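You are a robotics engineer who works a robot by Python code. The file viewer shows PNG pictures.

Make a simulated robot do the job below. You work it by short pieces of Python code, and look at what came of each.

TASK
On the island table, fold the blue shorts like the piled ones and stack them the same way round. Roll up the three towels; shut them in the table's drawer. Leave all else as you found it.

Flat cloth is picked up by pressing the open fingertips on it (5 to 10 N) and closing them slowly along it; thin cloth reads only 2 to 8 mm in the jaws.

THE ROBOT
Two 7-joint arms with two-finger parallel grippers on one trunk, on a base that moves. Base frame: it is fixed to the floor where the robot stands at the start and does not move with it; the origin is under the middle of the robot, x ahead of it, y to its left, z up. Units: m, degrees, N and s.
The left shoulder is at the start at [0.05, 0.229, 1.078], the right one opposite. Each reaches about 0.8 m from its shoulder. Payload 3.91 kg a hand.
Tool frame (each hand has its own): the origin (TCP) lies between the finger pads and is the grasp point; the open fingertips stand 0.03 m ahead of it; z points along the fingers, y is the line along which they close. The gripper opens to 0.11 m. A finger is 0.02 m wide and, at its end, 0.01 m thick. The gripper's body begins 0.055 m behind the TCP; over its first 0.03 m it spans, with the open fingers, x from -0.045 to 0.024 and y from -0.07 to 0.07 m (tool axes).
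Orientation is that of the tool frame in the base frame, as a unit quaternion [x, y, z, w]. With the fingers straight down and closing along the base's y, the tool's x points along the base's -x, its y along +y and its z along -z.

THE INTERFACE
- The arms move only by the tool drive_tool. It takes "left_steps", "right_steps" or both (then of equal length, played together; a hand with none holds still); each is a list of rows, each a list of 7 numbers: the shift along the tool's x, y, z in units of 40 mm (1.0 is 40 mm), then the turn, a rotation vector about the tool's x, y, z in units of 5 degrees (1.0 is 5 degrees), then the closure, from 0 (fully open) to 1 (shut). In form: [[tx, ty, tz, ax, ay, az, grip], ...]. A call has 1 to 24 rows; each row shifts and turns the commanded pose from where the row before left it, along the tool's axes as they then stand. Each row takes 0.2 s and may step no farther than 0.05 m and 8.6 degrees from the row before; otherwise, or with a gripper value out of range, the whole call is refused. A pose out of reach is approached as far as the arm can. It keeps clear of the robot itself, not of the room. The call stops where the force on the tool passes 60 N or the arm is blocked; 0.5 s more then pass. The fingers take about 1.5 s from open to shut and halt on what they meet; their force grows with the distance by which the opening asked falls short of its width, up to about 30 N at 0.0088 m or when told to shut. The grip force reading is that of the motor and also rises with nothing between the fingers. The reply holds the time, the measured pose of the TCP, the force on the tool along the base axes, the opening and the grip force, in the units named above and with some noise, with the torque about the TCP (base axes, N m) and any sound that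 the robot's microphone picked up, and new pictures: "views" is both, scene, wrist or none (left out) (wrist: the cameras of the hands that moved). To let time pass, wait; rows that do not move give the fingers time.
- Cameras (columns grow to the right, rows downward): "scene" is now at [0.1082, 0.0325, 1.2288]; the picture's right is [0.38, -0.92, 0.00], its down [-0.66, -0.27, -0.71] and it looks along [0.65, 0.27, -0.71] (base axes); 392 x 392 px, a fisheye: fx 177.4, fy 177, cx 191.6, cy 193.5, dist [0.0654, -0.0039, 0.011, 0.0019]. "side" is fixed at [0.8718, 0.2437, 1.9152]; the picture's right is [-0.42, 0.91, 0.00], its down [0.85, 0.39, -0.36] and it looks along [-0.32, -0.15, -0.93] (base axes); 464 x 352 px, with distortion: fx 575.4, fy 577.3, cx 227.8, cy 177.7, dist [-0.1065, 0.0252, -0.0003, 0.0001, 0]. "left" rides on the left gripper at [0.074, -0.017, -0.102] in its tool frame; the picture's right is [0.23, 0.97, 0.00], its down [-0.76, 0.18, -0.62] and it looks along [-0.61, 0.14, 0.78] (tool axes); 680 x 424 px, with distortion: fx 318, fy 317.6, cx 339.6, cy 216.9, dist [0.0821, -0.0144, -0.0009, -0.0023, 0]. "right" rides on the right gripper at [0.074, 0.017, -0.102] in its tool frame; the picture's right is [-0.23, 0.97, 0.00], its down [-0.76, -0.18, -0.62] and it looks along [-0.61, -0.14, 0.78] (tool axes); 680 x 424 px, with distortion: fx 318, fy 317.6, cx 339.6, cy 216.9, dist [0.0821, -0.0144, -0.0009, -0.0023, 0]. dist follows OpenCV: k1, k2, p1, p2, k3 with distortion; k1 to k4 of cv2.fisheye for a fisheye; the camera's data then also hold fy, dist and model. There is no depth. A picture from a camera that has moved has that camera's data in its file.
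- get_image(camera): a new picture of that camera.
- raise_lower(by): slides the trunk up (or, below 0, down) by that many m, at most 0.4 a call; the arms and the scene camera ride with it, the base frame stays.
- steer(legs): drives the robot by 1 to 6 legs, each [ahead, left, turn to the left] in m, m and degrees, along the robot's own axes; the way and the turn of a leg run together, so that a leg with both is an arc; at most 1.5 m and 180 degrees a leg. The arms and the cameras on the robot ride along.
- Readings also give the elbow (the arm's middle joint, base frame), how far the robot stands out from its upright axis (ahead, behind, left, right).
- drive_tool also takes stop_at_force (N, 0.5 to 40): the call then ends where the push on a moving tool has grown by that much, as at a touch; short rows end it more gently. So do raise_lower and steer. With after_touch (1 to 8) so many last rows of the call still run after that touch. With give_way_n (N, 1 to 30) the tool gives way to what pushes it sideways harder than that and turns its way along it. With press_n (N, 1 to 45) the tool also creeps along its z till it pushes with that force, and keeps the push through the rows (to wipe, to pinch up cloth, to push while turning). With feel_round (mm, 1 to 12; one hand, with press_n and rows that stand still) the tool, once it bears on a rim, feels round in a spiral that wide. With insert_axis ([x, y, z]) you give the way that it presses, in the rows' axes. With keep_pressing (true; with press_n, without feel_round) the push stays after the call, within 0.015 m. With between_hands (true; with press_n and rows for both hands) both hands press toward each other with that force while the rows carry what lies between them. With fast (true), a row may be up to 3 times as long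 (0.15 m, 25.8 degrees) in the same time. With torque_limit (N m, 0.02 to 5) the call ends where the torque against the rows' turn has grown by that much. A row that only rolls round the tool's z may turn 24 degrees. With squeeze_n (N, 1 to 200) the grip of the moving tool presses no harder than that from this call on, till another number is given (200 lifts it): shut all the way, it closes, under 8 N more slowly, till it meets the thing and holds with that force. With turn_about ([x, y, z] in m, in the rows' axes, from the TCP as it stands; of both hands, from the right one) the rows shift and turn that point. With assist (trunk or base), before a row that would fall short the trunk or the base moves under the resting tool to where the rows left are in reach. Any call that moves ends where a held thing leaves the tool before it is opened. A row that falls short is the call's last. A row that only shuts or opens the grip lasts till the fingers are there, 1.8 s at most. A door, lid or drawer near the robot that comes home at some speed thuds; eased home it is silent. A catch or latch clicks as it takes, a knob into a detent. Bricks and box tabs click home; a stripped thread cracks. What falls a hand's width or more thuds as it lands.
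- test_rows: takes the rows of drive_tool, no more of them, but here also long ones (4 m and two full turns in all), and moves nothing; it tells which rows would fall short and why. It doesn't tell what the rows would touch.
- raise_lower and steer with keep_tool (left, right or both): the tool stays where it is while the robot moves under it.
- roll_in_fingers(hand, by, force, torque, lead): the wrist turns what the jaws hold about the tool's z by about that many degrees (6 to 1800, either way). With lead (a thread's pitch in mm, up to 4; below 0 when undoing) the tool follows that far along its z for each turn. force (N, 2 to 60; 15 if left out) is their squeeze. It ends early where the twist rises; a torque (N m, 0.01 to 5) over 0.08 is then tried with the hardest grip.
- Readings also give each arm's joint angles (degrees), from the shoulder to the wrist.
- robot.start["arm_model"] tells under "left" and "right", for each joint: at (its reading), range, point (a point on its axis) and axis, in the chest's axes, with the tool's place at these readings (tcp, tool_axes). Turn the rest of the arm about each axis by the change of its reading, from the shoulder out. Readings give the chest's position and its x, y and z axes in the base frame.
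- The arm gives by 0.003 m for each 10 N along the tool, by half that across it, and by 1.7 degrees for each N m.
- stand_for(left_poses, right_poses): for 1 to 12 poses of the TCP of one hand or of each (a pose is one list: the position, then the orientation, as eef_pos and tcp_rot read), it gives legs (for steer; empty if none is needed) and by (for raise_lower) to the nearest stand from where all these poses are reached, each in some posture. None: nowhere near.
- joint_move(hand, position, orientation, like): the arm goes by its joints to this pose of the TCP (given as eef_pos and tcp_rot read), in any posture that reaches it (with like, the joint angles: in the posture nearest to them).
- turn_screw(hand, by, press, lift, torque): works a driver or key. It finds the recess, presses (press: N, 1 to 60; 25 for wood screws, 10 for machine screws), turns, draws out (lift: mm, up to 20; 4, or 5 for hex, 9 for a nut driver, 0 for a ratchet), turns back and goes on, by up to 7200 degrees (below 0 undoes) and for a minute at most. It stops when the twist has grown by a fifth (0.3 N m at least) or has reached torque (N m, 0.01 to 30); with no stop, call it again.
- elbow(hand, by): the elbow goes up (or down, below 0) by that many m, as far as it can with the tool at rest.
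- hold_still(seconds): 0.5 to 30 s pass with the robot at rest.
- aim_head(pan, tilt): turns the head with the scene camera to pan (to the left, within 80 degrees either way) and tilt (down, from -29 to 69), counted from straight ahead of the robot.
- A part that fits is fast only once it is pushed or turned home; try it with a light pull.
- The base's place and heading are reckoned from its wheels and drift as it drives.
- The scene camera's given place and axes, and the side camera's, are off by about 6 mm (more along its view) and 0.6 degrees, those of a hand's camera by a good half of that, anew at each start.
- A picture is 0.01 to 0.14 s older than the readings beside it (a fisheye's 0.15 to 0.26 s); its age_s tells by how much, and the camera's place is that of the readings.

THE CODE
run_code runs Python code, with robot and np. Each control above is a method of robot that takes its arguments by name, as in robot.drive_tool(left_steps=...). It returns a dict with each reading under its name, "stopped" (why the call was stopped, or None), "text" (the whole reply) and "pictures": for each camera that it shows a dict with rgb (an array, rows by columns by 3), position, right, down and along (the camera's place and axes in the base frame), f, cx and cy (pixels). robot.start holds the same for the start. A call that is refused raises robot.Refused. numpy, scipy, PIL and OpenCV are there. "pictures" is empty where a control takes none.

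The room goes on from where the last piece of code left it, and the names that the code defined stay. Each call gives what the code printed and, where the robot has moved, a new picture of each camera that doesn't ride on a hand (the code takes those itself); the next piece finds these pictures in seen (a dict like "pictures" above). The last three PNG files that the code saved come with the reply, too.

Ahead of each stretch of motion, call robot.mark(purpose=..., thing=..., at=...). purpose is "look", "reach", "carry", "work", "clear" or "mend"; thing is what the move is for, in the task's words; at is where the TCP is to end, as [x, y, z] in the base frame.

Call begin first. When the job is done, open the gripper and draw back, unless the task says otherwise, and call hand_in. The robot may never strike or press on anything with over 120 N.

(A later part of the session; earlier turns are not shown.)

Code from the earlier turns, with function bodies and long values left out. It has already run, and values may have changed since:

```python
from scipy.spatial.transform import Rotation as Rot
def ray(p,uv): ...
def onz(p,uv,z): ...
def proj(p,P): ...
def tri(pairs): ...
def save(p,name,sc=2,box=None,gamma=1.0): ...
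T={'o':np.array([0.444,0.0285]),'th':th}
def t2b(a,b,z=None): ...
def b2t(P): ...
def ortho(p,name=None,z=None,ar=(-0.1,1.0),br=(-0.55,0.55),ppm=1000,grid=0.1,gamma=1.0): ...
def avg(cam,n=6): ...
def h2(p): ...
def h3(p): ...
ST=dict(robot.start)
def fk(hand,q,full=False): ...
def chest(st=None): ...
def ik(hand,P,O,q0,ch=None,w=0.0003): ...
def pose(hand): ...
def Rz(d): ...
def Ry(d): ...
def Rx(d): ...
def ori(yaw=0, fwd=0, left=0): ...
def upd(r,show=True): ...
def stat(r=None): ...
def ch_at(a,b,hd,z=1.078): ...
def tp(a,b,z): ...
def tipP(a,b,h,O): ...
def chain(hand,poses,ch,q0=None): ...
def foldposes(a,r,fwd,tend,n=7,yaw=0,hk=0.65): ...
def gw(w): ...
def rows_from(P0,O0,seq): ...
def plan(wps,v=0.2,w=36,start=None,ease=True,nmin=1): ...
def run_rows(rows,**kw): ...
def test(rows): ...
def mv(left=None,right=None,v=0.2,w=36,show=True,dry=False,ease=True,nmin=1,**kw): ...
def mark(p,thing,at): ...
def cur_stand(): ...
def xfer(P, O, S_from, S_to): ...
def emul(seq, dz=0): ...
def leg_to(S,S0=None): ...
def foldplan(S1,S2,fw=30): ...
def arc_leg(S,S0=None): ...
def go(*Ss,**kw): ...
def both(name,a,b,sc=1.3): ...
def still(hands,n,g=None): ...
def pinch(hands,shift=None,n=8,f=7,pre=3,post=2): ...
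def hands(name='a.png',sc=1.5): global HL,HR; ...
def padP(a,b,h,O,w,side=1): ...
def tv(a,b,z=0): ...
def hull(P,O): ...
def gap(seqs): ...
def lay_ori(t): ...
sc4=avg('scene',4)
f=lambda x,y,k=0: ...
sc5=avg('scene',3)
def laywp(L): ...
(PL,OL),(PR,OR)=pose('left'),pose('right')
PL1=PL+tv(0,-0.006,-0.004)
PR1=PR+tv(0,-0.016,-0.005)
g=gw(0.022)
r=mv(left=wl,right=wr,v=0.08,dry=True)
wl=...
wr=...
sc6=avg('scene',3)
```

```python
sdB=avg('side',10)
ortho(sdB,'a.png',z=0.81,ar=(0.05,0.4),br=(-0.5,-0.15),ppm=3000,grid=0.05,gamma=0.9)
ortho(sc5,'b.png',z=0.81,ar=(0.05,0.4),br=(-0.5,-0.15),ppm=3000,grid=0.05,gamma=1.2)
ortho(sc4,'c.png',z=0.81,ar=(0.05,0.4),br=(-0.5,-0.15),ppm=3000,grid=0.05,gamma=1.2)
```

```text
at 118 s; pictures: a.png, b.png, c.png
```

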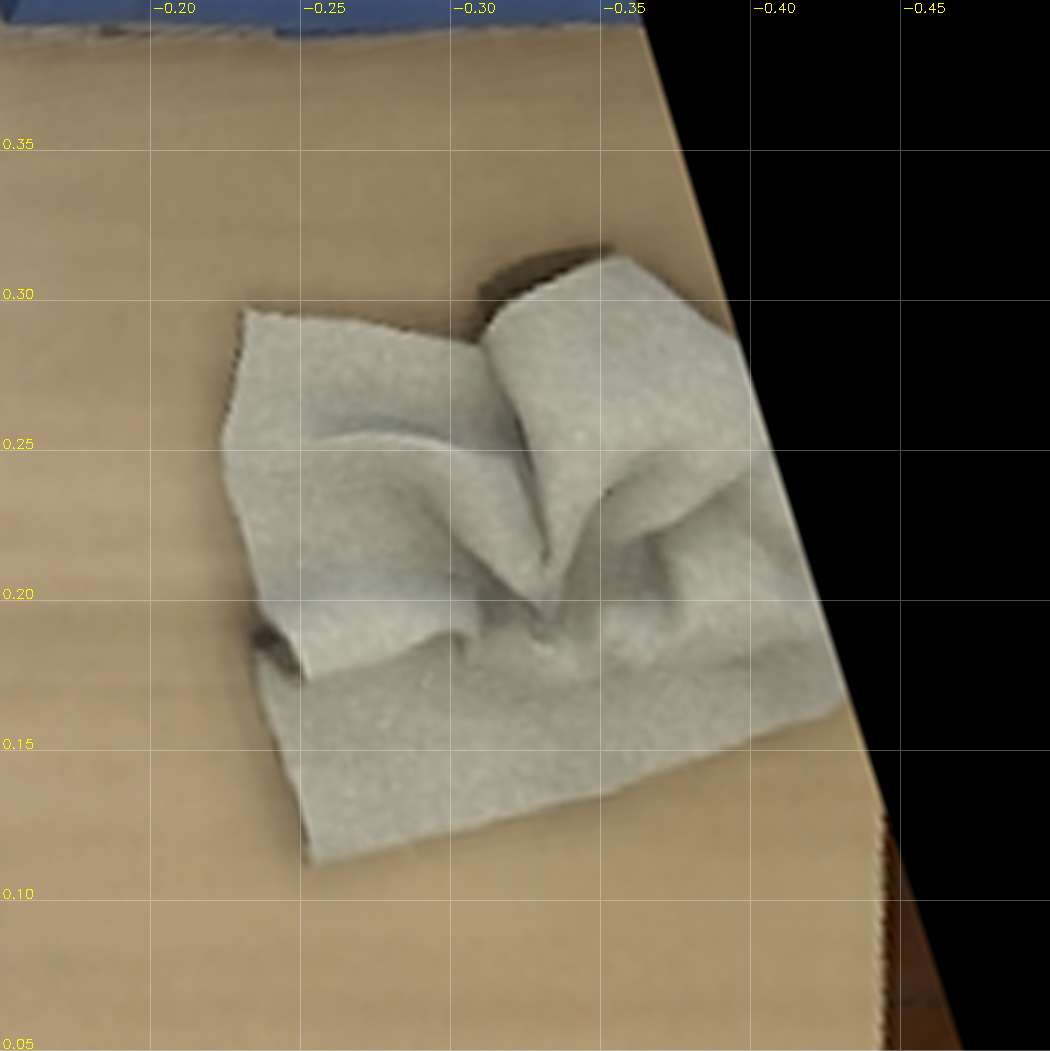

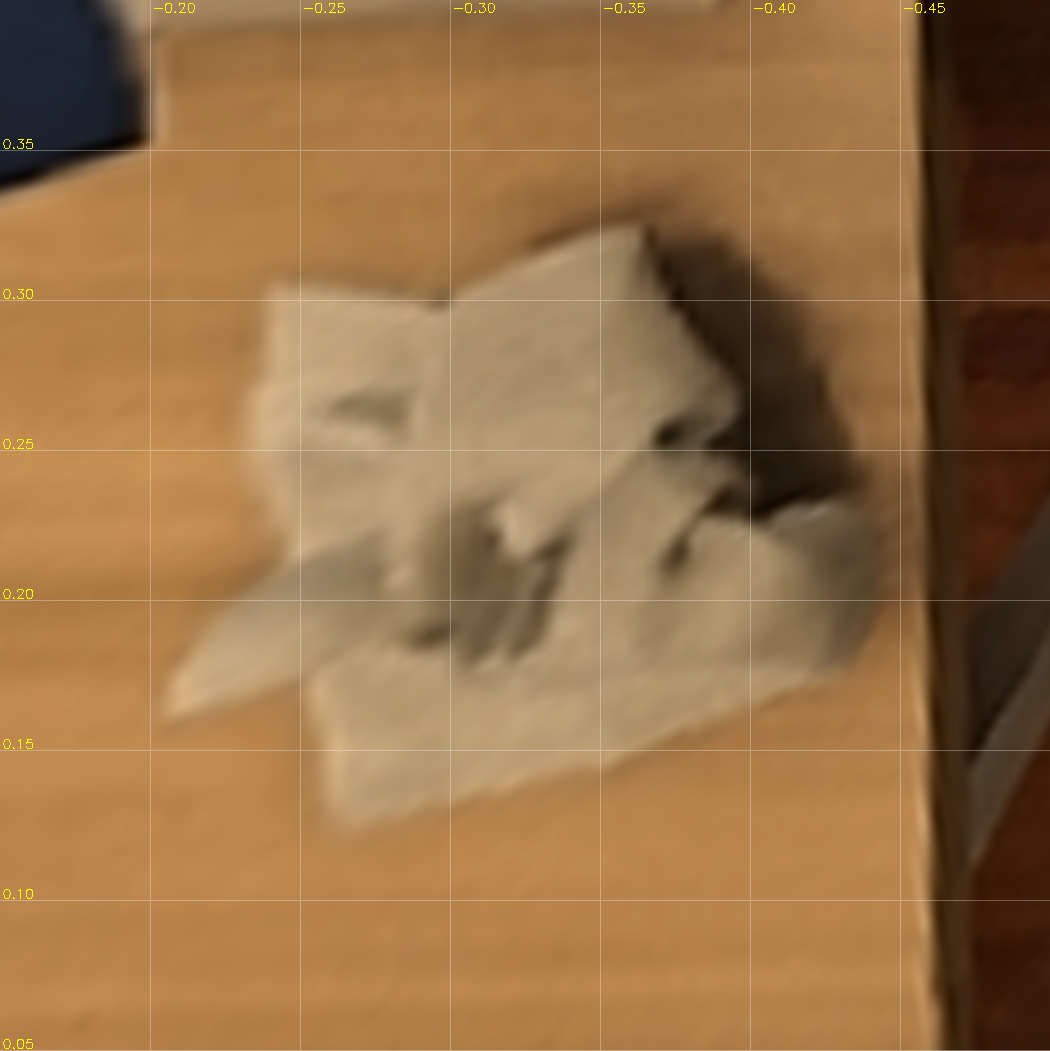

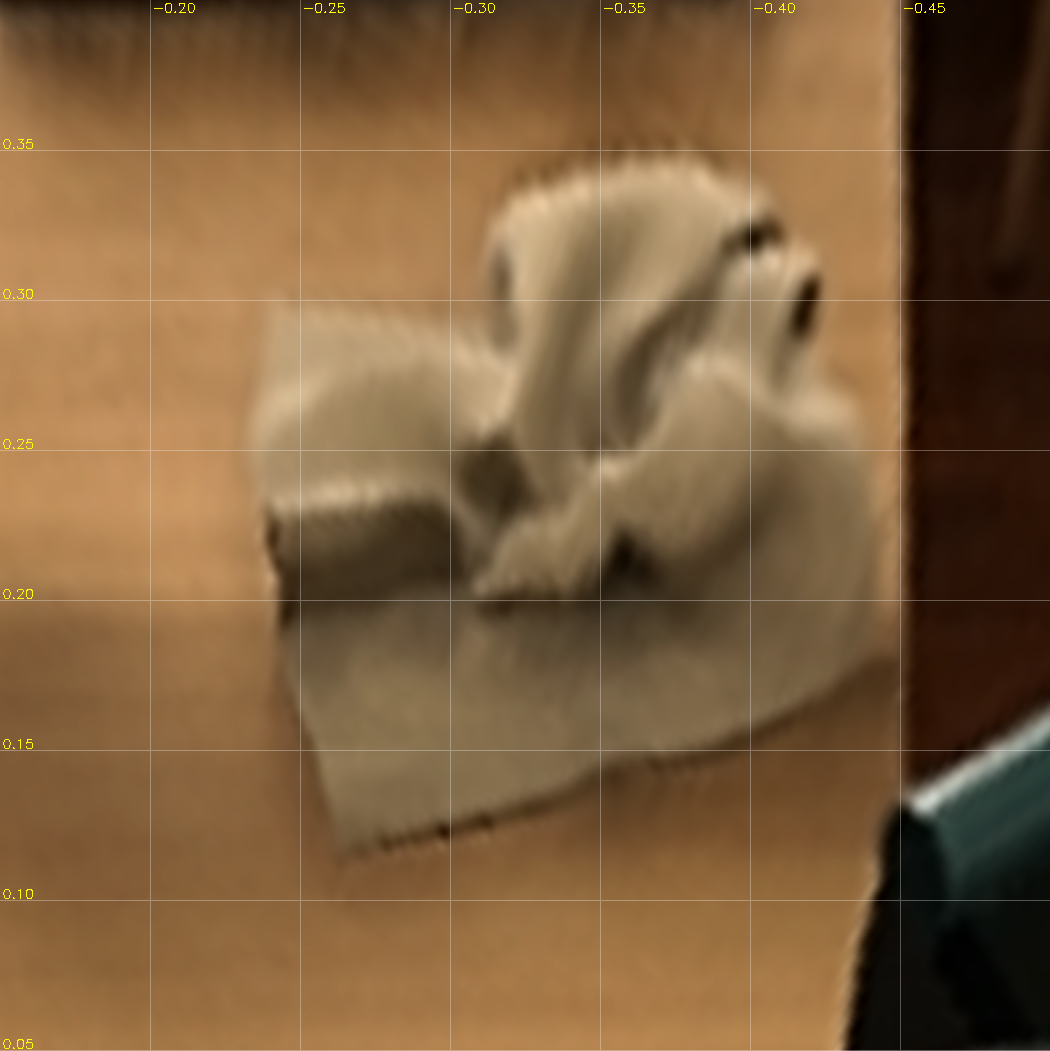

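```python
T0={'o':T['o'].copy(),'th':T['th']}
def side_ortho(name,n=2,p=None,**kw):
    global T
    p=p or avg('side',n);Tc=T;T=T0
    try: return ortho(p,name,**kw)
    finally: T=Tc
S4=(-0.25,-0.11,-25);S5=(-0.30,0.10,0)
OLc=ori(-175,-8,0);ORc=ori(-165,12,0)
Oh=ori(-90,15);Oe=ori(-90,28);Oc=ori(-90,58);Op=ori(-179,72)
seq={'left':[(tipP(0.28,-0.265,0.15,ori(-100)),ori(-100),S4),(tipP(0.28,-0.265,0,OLc),OLc,S4),(tipP(0.25,-0.2,0.3,ori(-130)),ori(-130),S4),(tipP(0.08,0.22,0.3,Oh),Oh,S5),(tipP(0.34,0.22,0.03,Oe),Oe,S5),(tipP(0.32,0.22,0.02,Oc),Oc,S5),(tipP(0.35,0.185,0.03,Op),Op,S5),(tipP(0.05,0.185,0.05,Op),Op,S5)],
     'right':[(tipP(0.12,-0.38,0.15,ori(-100)),ori(-100),S4),(tipP(0.135,-0.29,0,ORc),ORc,S4),(tipP(0.1,-0.38,0.3,ori(-130)),ori(-130),S4),(tipP(0.08,-0.02,0.3,Oh),Oh,S5),(tipP(0.34,-0.02,0.03,Oe),Oe,S5),(tipP(0.32,-0.02,0.02,Oc),Oc,S5),(tipP(0.35,0.015,0.03,Op),Op,S5),(tipP(0.05,0.015,0.05,Op),Op,S5)]}
print(emul(seq))
```

```text
left hand would fall short: row 8 (row 8: the arm would meet the robot's body; short by 0.004 m and 0.0 degrees; no clear posture reaches the last pose from here; it does with the base -0.071 m ahead and 0.071 to the left; it does with the tool turned by [1.0, -4.0, -14.0] degrees about the base axes; with assist the robot looks for a place from which the rows are in reach)
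right hand would fall short: row 7, 8 (row 7: joint 3, 5 at its end (1 is at the shoulder); short by 0.043 m and 88.0 degrees; another posture of the arm reaches the last pose; with assist the robot looks for a place from which the rows are in reach)
at 118 s; pictures: scene, side
```

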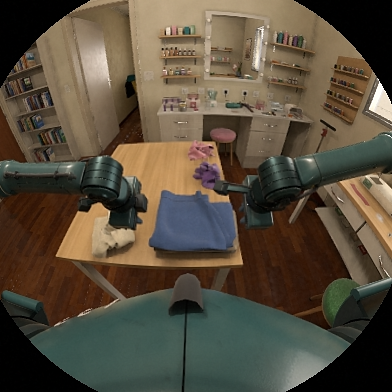

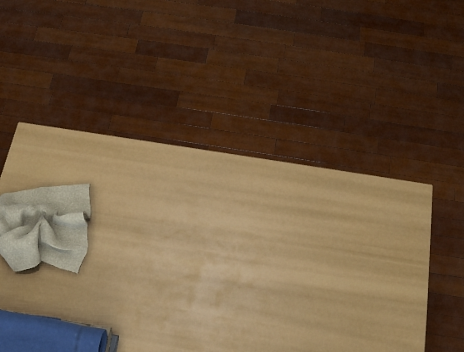

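```python
mark('reach','beige towel',xfer(*pose('left'),cur_stand(),S4)[0])
r=go((0.15,-0.785,90),(-0.12,-0.75,68),(-0.32,-0.52,35),(-0.34,-0.25,-5),S4)
sc7=avg('scene',3);ortho(sc7,'a.png',ar=(-0.1,0.8),ppm=1100,gamma=0.9)
hands('b.png')
```

```text
legs [[  0.031   0.387  -0.5  ]
 [ -0.017   0.273 -22.   ]
 [  0.056   0.304 -33.   ]
 [  0.052   0.271 -40.   ]
 [  0.051   0.159 -20.   ]]
l tab [ 0.1462 -0.128   1.0145] z [ 0.3866 -0.1769 -0.9051] F [0.5, -0.4, -0.1] w 0.0218 gf 0.0 q [  99   46 -100  131   67  -81   -2]
r tab [ 0.029  -0.3829  1.0137] z [ 0.3892 -0.171  -0.9052] F [-1.1, 1.6, -0.3] w 0.0221 gf 0.1 q [ 119   40 -121  132 -108   67    6]
base [-0.2805 -0.0944] -23.4 chest z 1.1876 t 131.3
at 131 s; pictures: scene, side, a.png, b.png
```

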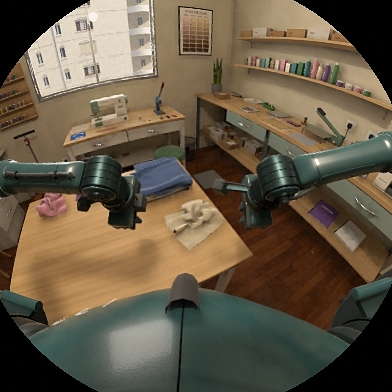

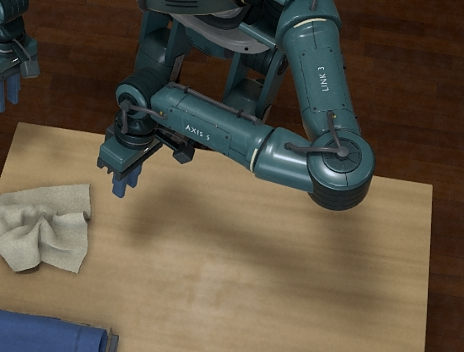

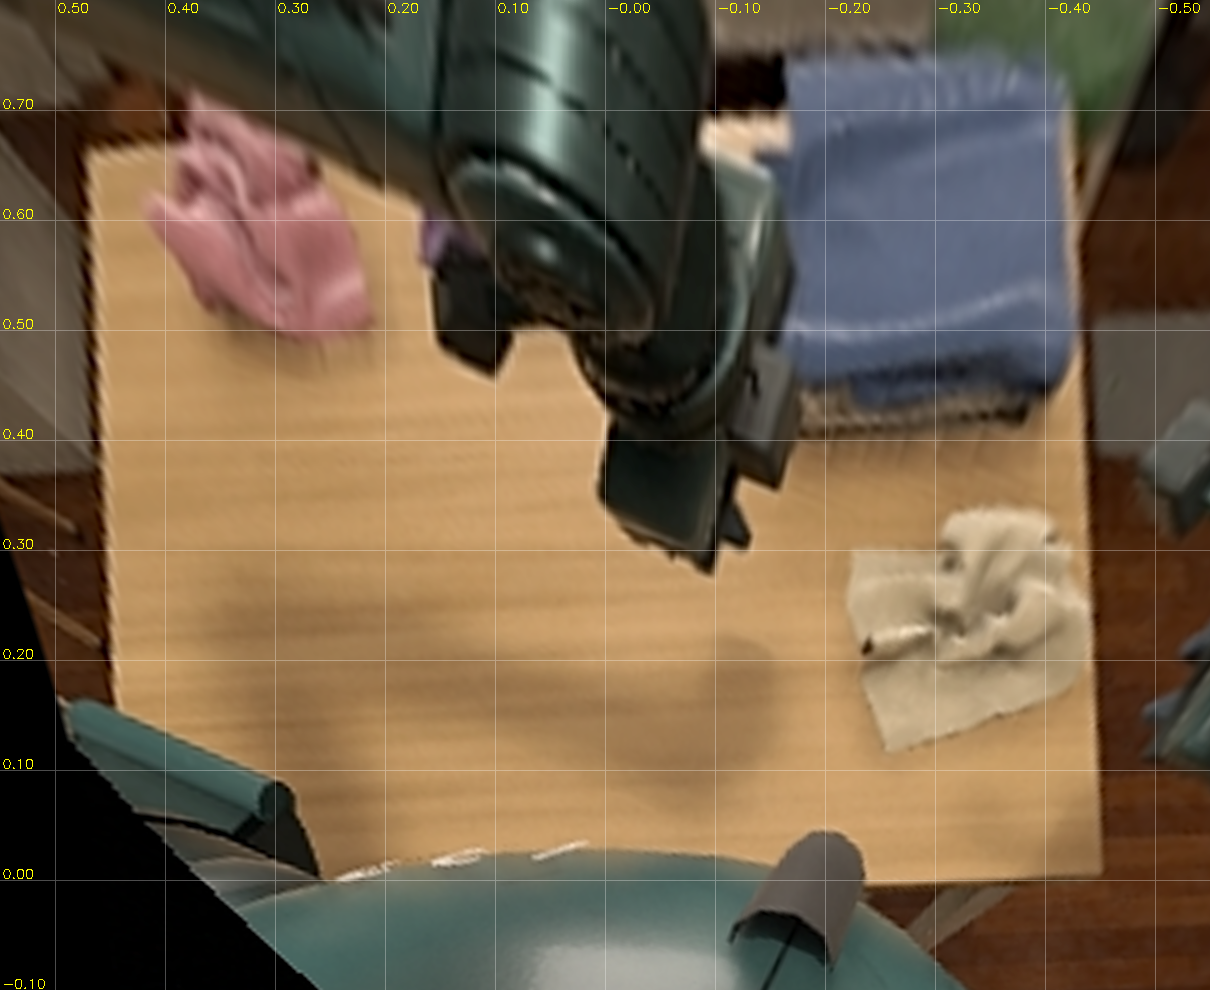

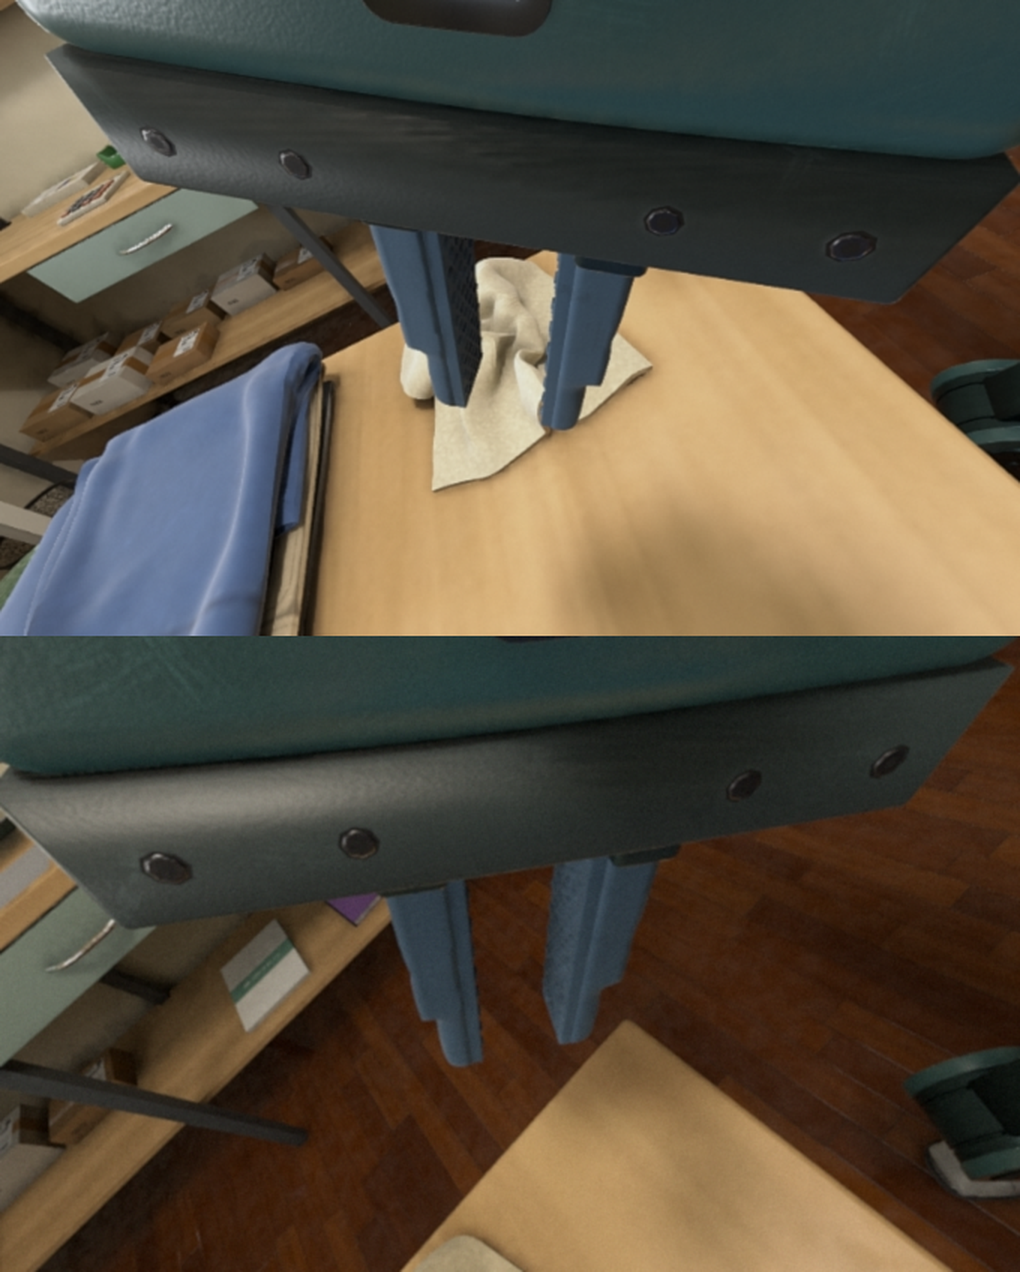

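```python
ortho(HL,'a.png',ar=(-0.08,0.5),br=(-0.55,0.0),ppm=1800,grid=0.05)
ortho(HR,'b.png',ar=(-0.08,0.35),br=(-0.55,-0.2),ppm=1800,grid=0.05)
qR=np.array(ST['right_joint angles'])
ORc=ori(10,12,0);Ph=tipP(0.125,-0.30,0.12,ORc)
q,e,er=ik('right',Ph,ORc,np.array([95,20,-100,110,90,-80,60.]));print(q,e,er)
cp,cR=chest()
for u in np.linspace(0,1,9):
    P,O,pts=fk('right',qR+(q-qR)*u,True);print(b2t(cp+cR@P),Rz(-np.degrees(T['th']))@cR@O[:,2])
```

```text
[  93.0055   22.4972 -103.0401  103.1026   79.4499  -71.5143   49.7806] 9.940559211170347e-08 3.365288939743809e-05
[ 0.0286 -0.3828  1.0133] [ 0.3886 -0.1713 -0.9054]
[ 0.0083 -0.2979  1.0003] [ 0.1896  0.2502 -0.9495]
[ 0.0144 -0.2216  1.0293] [ 0.1321  0.6236 -0.7706]
[ 0.0552 -0.177   1.0754] [ 0.2598  0.827  -0.4986]
[ 0.1188 -0.1748  1.107 ] [ 0.5109  0.8054 -0.3007]
[ 0.1785 -0.2074  1.1014] [ 0.7445  0.5985 -0.296 ]
[ 0.2056 -0.2534  1.0572] [ 0.8098  0.3199 -0.492 ]
[ 0.184  -0.2888  0.9955] [ 0.6219  0.0963 -0.7773]
[ 0.1188 -0.3     0.9493] [ 0.208   0.     -0.9782]
at 131 s; pictures: a.png, b.png
```

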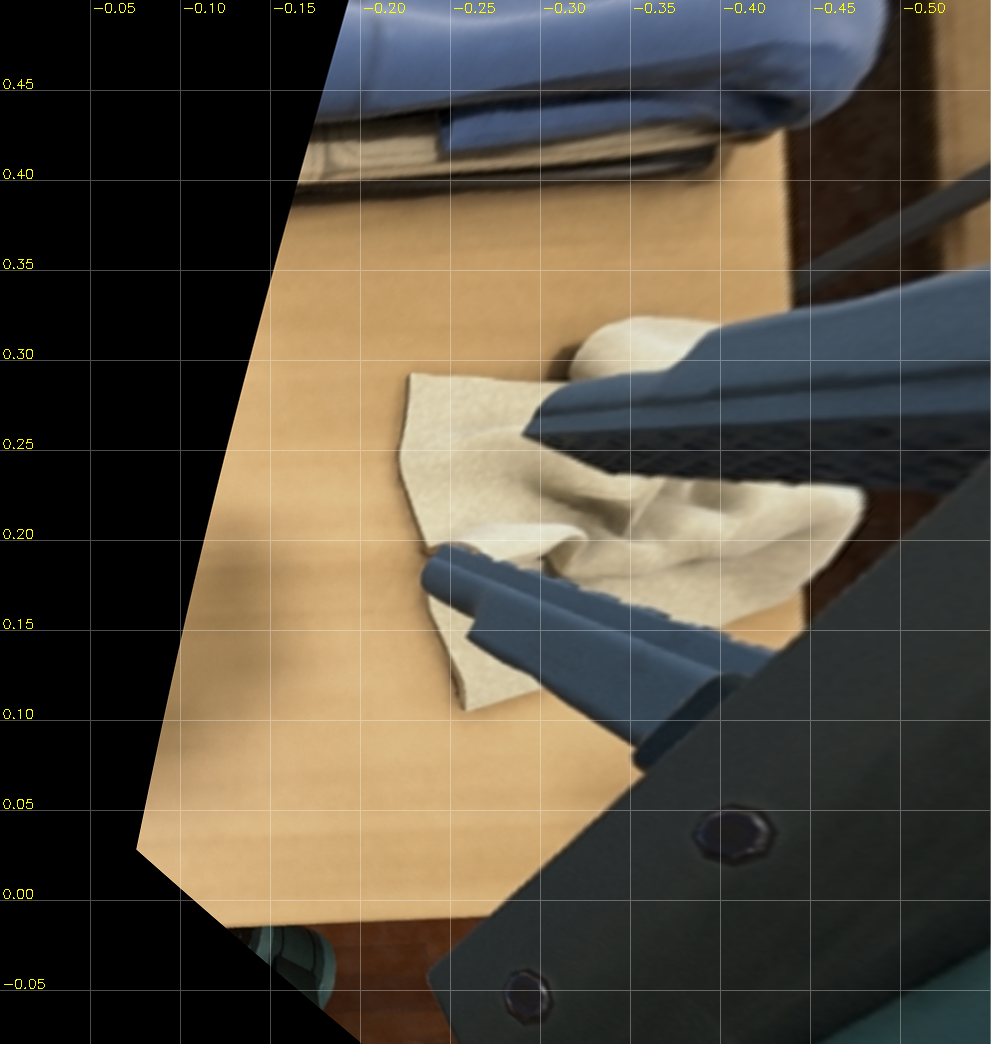

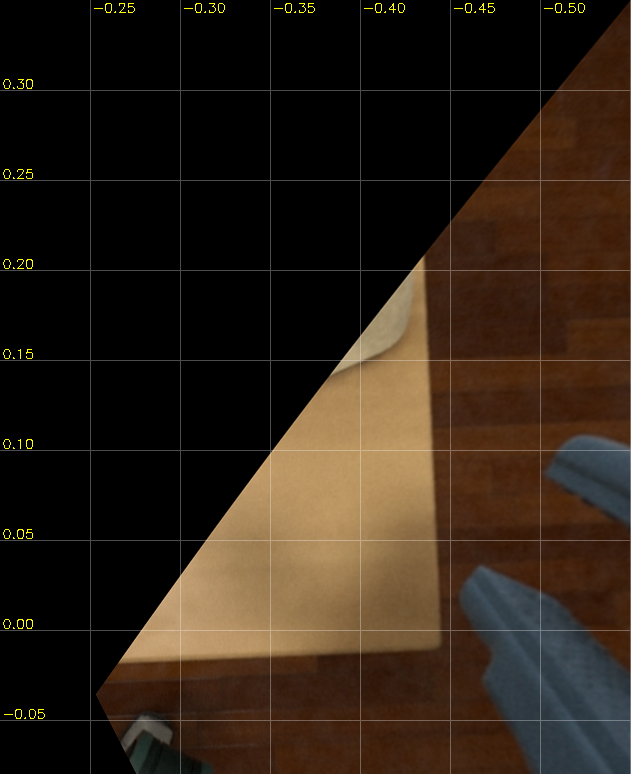

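```python
def rereg(p_obs,p_true,dth):
    Pb=tp(p_obs[0],p_obs[1],0)[:2];th=T['th']+np.radians(dth)
    c,s_=np.cos(th),np.sin(th)
    T['th']=th;T['o']=Pb-np.array([c*p_true[0]-s_*p_true[1],s_*p_true[0]+c*p_true[1]])
rereg((-0.005,-0.449),(-0.002,-0.447),2.5)
print(T,cur_stand())
ortho(HL,'a.png',z=0.804,ar=(0.05,0.35),br=(-0.45,-0.15),ppm=3000,grid=0.02)
OLc=ori(-183,-8,0);PLh=tipP(0.285,-0.265,0.09,OLc)
def armpts(hand,q):
    cp,cR=chest();P,O,pts=fk(hand,q,True)
    seg=np.vstack([np.linspace(pts[3],pts[5],6),np.linspace(pts[5],P-0.06*O[:,2],4)])
    return cp+seg@cR.T,hull(cp+cR@P,cR@O)
qL,e,er=ik('left',PLh,OLc,np.array([100,20,-100,90,90,-90,-100.]));print(qL,e,er)
for tgt in [(0.09,-0.33,0.14),(0.06,-0.40,0.16),(0.03,-0.46,0.17)]:
    O=ori(10,15);Ph=tipP(*tgt,O)
    q,e,er=ik('right',Ph,O,np.array([95,20,-100,110,90,-80,60.]))
    aL,hL=armpts('left',qL);out=[]
    for u in np.linspace(0,1,9):
        aR,hR=armpts('right',qR+(q-qR)*u)
        d=lambda A,B:np.min(np.linalg.norm(A[:,None]-B[None],axis=2))
        out.append(min(d(aL,hR)-0.05,d(hL,hR),d(aL,aR)-0.1,d(hL,aR)-0.05))
    print(tgt,q.round(),np.round(out,3))
```

```text
{'o': array([0.4229, 0.0203]), 'th': np.float64(0.3089232776029963)} (np.float64(-0.2617229540336474), np.float64(-0.08069179557933479), np.float64(-25.9))
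[  84.0999    9.0382  -95.7707   47.5423   97.4767  -84.617  -119.3038] 8.773241496648411e-07 0.00024260345836928112
(0.09, -0.33, 0.14) [  95.   33. -103.  117.   76.  -71.   50.] [0.177 0.163 0.154 0.127 0.063 0.034 0.044 0.068 0.138]
(0.06, -0.4, 0.16) [  98.   48. -102.  121.   80.  -72.   39.] [0.177 0.169 0.166 0.134 0.087 0.074 0.083 0.12  0.181]
(0.03, -0.46, 0.17) [  98.   61. -101.  123.   83.  -73.   27.] [0.177 0.174 0.176 0.138 0.108 0.11  0.111 0.165 0.225]
at 131 s; pictures: a.png
```

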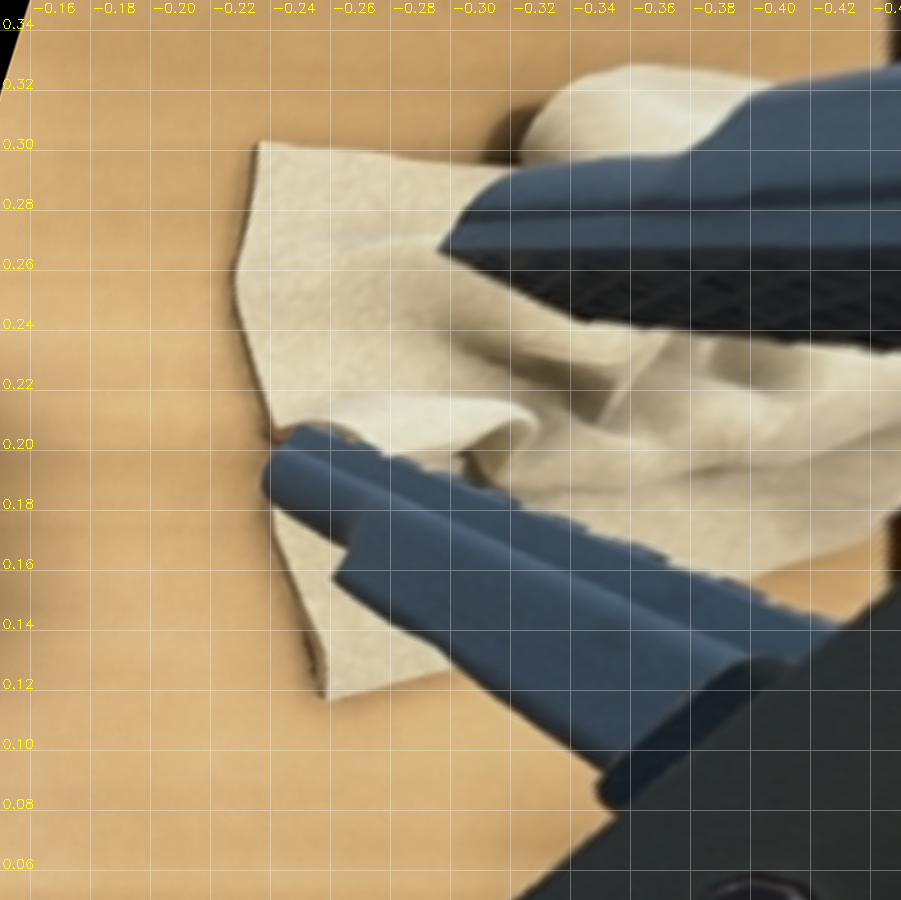

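```python
WP=0.05
OLc=ori(-186,-8,0);PLc=tipP(0.279,-0.271,0.0,OLc)
ORc=ori(14,12,0);PRc=tipP(0.150,-0.289,0.0,ORc)
wl=[(PLc+[0,0,0.075],OLc,gw(WP))]
r=mv(left=wl,dry=True)
assert 'every row' in r['text']
mark('reach','beige towel',wl[0][0])
mv(left=wl,w=40,show=False)
O=ori(10,15);Ph=tipP(0.06,-0.40,0.16,O)
mark('reach','beige towel',PRc+[0,0,0.075])
r=robot.joint_move(hand='right',position=[float(x) for x in Ph],orientation=[float(x) for x in Rot.from_matrix(O).as_quat()],like=[98,48,-102,121,80,-72,39]);upd(r)
wr=[(PRc+[0,0,0.075],ORc,gw(WP))]
mv(right=wr,v=0.15)
hands()
ortho(HL,'b.png',z=0.804,ar=(0.15,0.35),br=(-0.38,-0.18),ppm=4000,grid=0.02)
ortho(HR,'c.png',z=0.804,ar=(0.07,0.27),br=(-0.38,-0.18),ppm=4000,grid=0.02)
```

```text
12 rows: every row is in reach
l tab [ 0.2833 -0.2703  0.904 ] z [-0.1405  0.0006 -0.9901] F [0.1, -0.2, 0.0] w 0.0499 gf 0.1 q [  83    8  -98   47   98  -82 -122]
r tab [ 0.0522 -0.3999  0.9886] z [ 0.2566  0.0047 -0.9665] F [-0.3, 0.6, -0.3] w 0.0221 gf 0.0 q [  95   49 -100  121   79  -73   39]
base [-0.2615 -0.0804] -25.9 chest z 1.1884 t 138.7
l tab [ 0.2833 -0.2703  0.9043] z [-0.1385  0.0002 -0.9904] F [-0.1, -0.1, 0.1] w 0.0499 gf 0.0 q [  83    8  -98   47   98  -82 -122]
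r tab [ 0.1447 -0.2895  0.904 ] z [ 0.207  -0.0011 -0.9783] F [-0.6, 0.3, -0.4] w 0.0509 gf 0.1 q [  86   18 -102   97   74  -70   43]
base [-0.2615 -0.0804] -25.9 chest z 1.1877 t 140.7
  > right joints allow a turn about the tool's z of: [180.0, -210.0]
  err right 1.1 mm 0.2 deg
at 141 s; pictures: scene, side, a.png, b.png, c.png
```

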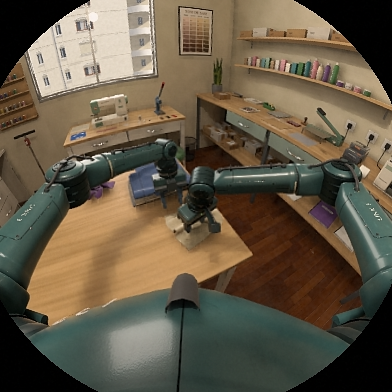

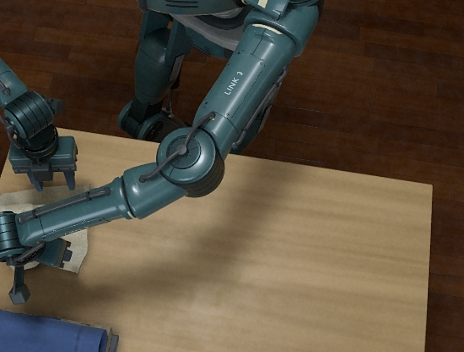

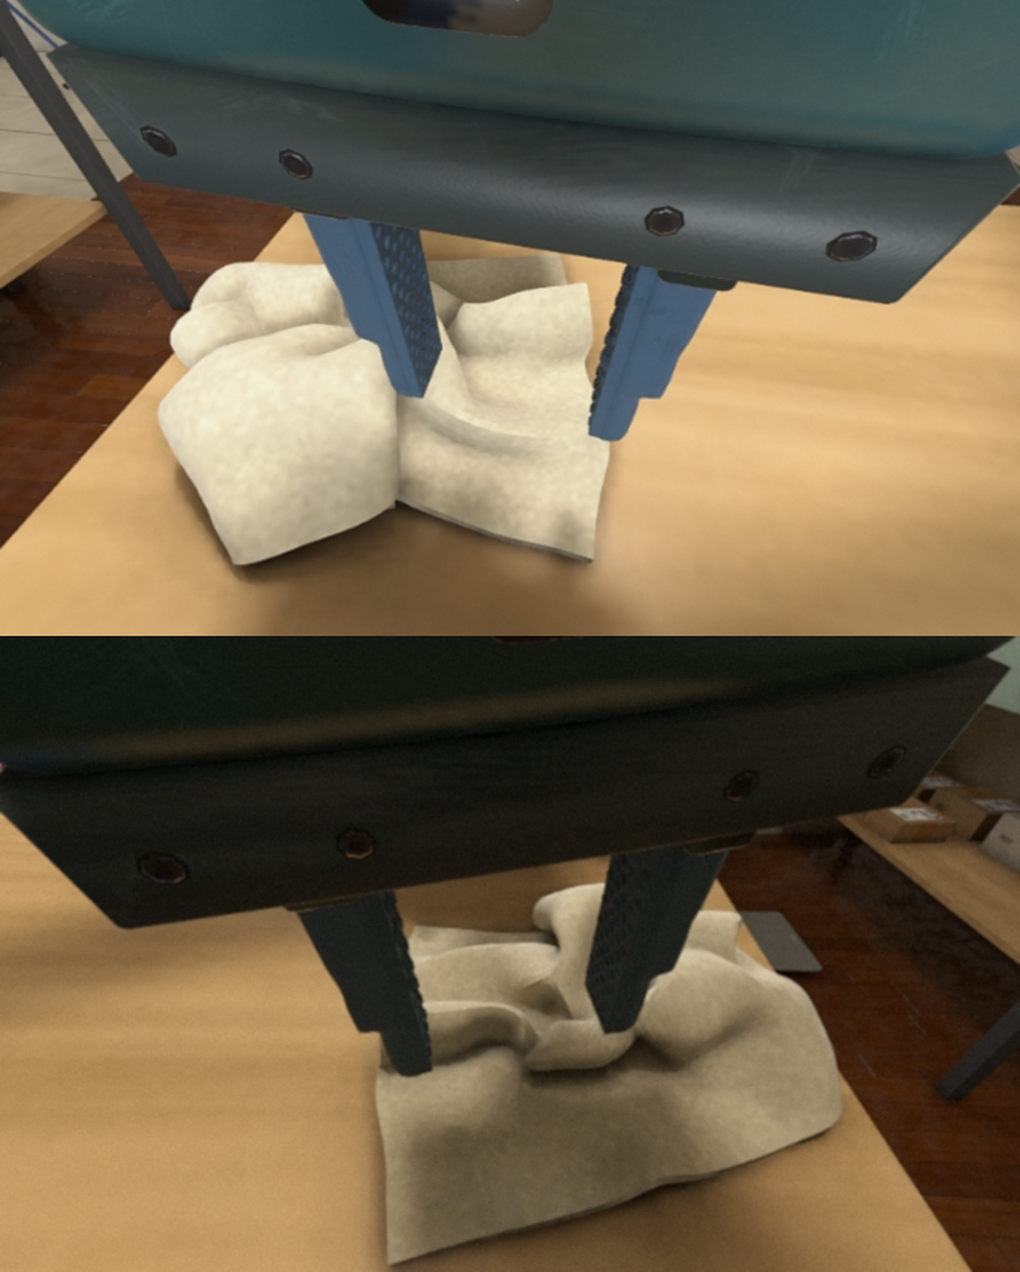

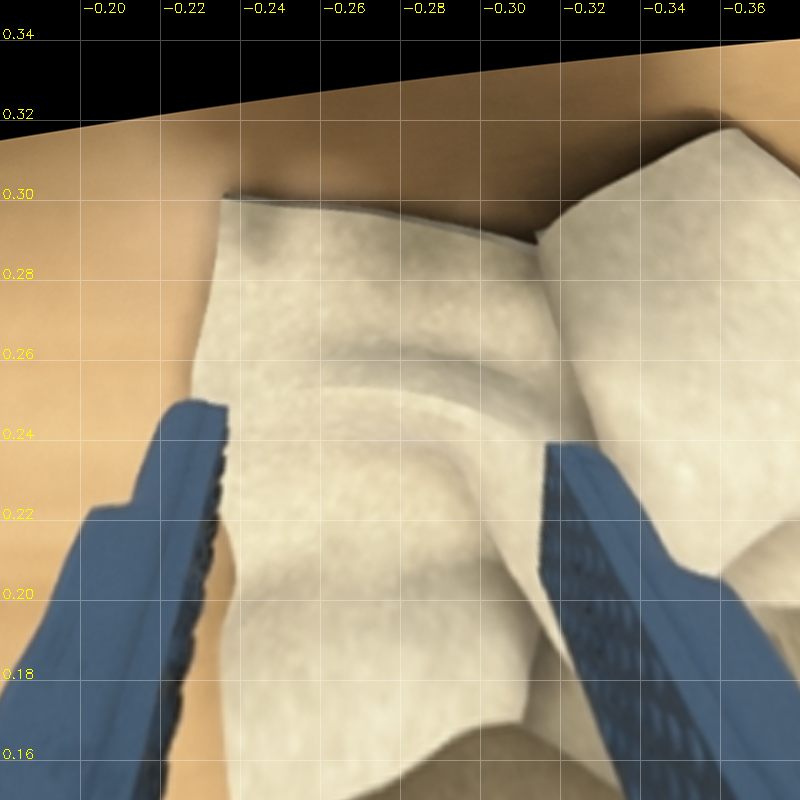

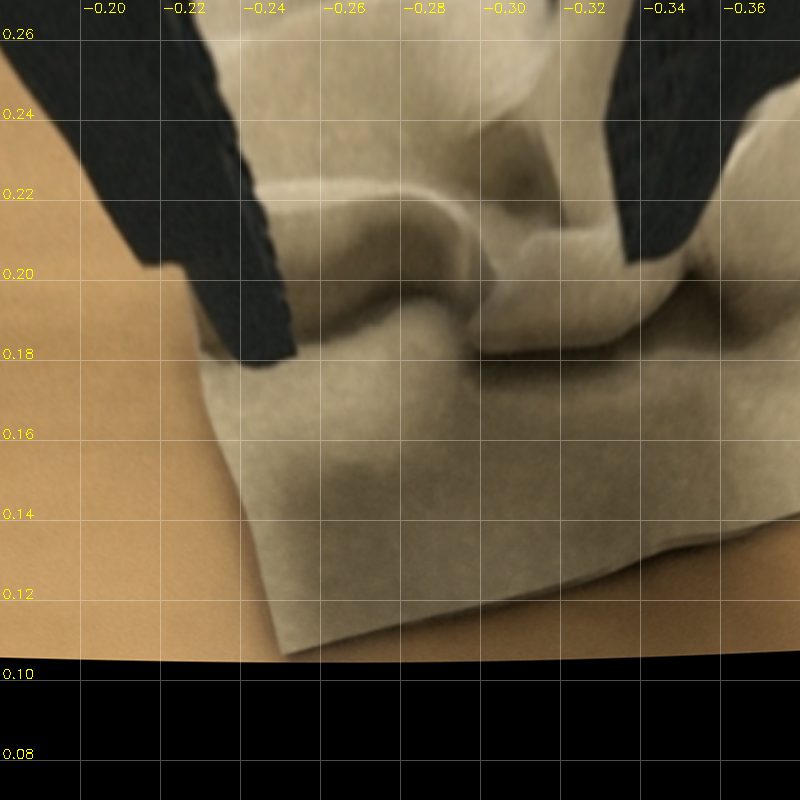

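```python
PLc=tipP(0.277,-0.269,0.0,OLc);PRc=tipP(0.139,-0.281,0.0,ORc)
mark('reach','beige towel',PLc)
mv(left=[(PLc-0.03*OLc[:,2],None),(PLc-0.011*OLc[:,2],None)],right=[(PRc-0.03*ORc[:,2],None),(PRc-0.011*ORc[:,2],None)],v=0.1,show=False)
mark('work','beige towel',PLc)
pinch(['left','right'],None,n=8,f=7,pre=5,post=3)
hands()
```

```text
l tab [ 0.2819 -0.2692  0.8368] z [-0.1359 -0.0062 -0.9907] F [0.6, 0.3, 7.3] w 0.007 gf 5.6 q [  77    4 -100   39   98  -76 -126]
r tab [ 0.1328 -0.2795  0.8332] z [ 0.207  -0.0024 -0.9783] F [-2.1, 1.5, 6.7] w 0.0064 gf 4.5 q [  78   16 -106   94   65  -65   45]
base [-0.2615 -0.0804] -25.9 chest z 1.188 t 151.7
  > left_mean force: [0.51, 0.1, 6.77]
  > right_mean force: [-2.04, 1.44, 6.19]
  > left joints allow a turn about the tool's z of: [40.0, -300.0]
  > right joints allow a turn about the tool's z of: [170.0, -220.0]
at 152 s; pictures: scene, side, a.png
```

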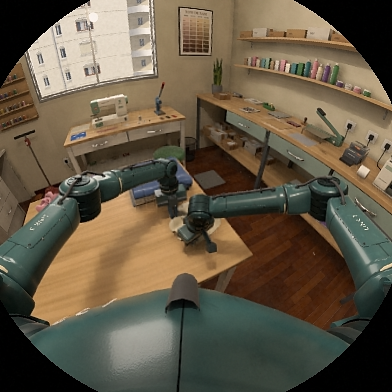

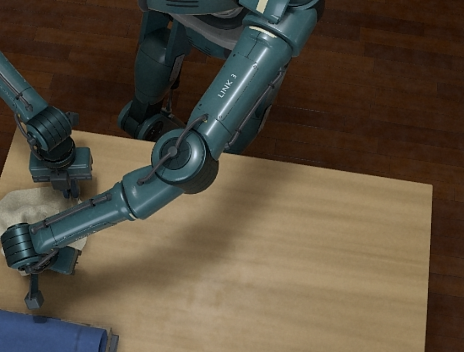

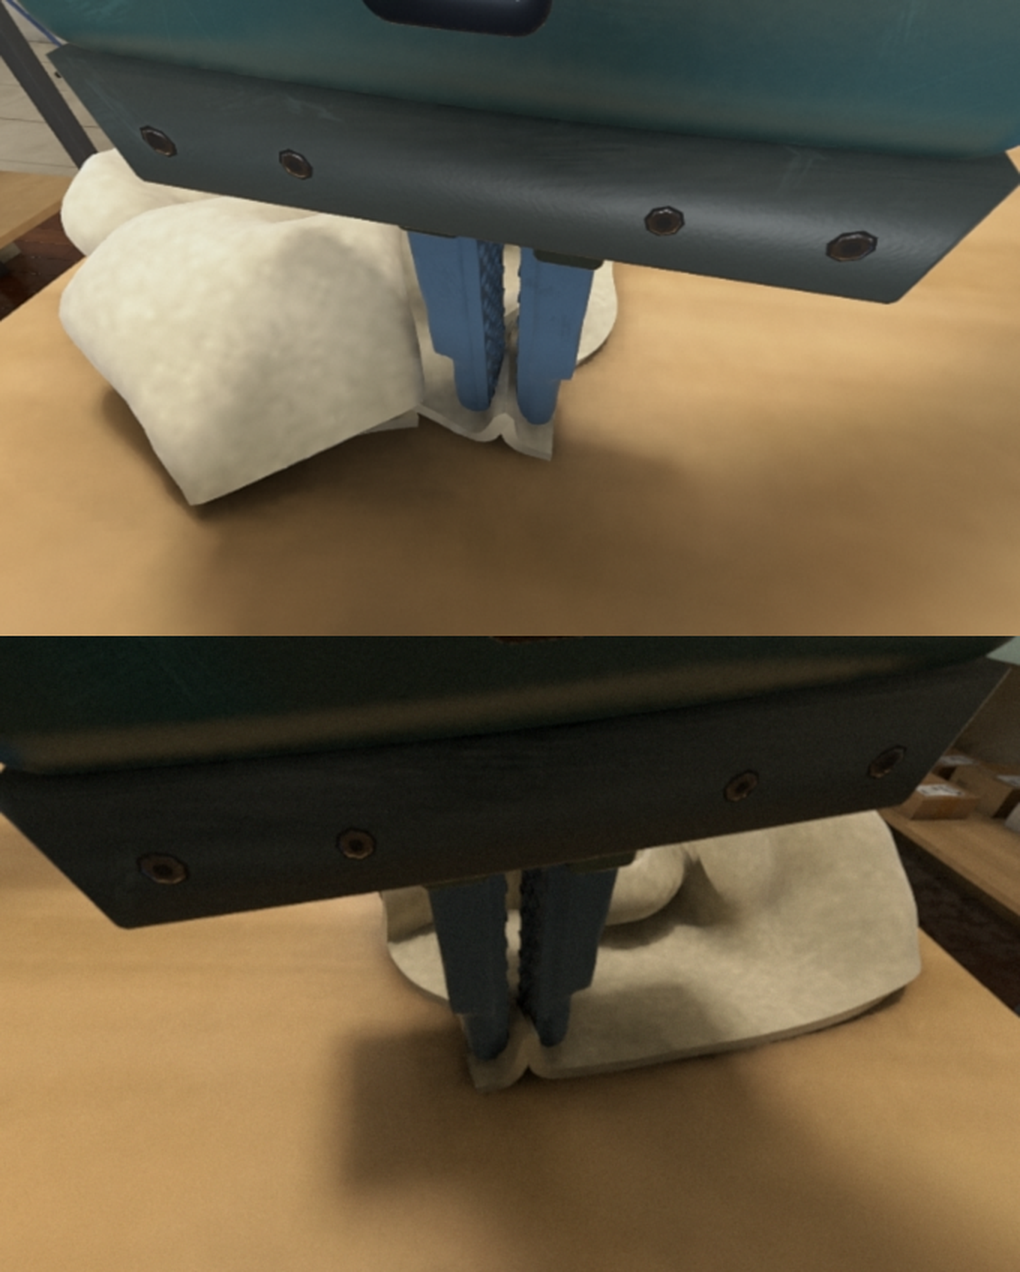

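```python
def rob(x,y,h,O0):
    # tip at robot-frame x,y and height h over the table; O0 given as for heading 0
    a,b,hd=cur_stand();d=Rz(hd)@np.array([x,y,0]);O=Rz(hd)@O0
    return tipP(a+d[0],b+d[1],h,O),O
def tips(h): P,O=pose(h);return b2t(P+0.03*O[:,2])
hl=rob(0.45,0.095,0.34,ori(-90,12));hr=rob(0.45,-0.095,0.34,ori(90,12))
Om=ori(-165,0,0);Om2=ori(25,12,0)
wl=[(tipP(0.27,-0.235,0.15,Om),Om),hl];wr=[(tipP(0.11,-0.29,0.15,Om2),Om2),hr]
rows,seqs=plan({'left':wl,'right':wr},v=0.12);print(gap(seqs))
print([round(float(np.linalg.norm((a[0]+.03*a[1][:,2])-(b[0]+.03*b[1][:,2]))),3) for a,b in zip(seqs['left'],seqs['right'])])
r=mv(left=wl,right=wr,v=0.12,w=30,dry=True)
assert 'every row' in r['text']
mark('carry','beige towel',hl[0])
mv(left=wl,right=wr,v=0.12,w=30)
hands()
sc8=avg('scene',3);save(sc8,'b.png',6,(100,90,290,290),gamma=0.9)
save(avg('side',2),'c.png',3)
```

```text
[0.061, 0.068, 0.074, 0.079, 0.083, 0.086, 0.087, 0.087, 0.087, 0.087, 0.086, 0.086, 0.087, 0.088, 0.091, 0.097, 0.1]
[0.143, 0.15, 0.156, 0.161, 0.165, 0.168, 0.169, 0.17, 0.17, 0.17, 0.17, 0.171, 0.173, 0.176, 0.18, 0.186, 0.19]
17 rows: every row is in reach
l tab [ 0.1802 -0.1908  1.1667] z [ 0.1812 -0.0848 -0.9798] F [0.5, -0.1, -0.2] w 0.0061 gf 3.0 q [117  31 -93 101 104 -93 -20]
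r tab [ 0.0948 -0.3607  1.1661] z [ 0.186  -0.0915 -0.9783] F [-0.5, 0.2, -0.4] w 0.0042 gf 30.0 q [111  31 -85 103 100 -98 -17]
base [-0.2615 -0.0804] -25.9 chest z 1.1871 t 155.7
  > left joints allow a turn about the tool's z of: [150.0, -220.0]
  > right joints allow a turn about the tool's z of: [190.0, -150.0]
  err left 3.5 mm 0.5 deg
  err right 3.6 mm 0.2 deg
at 157 s; pictures: scene, side, a.png, b.png, c.png
```

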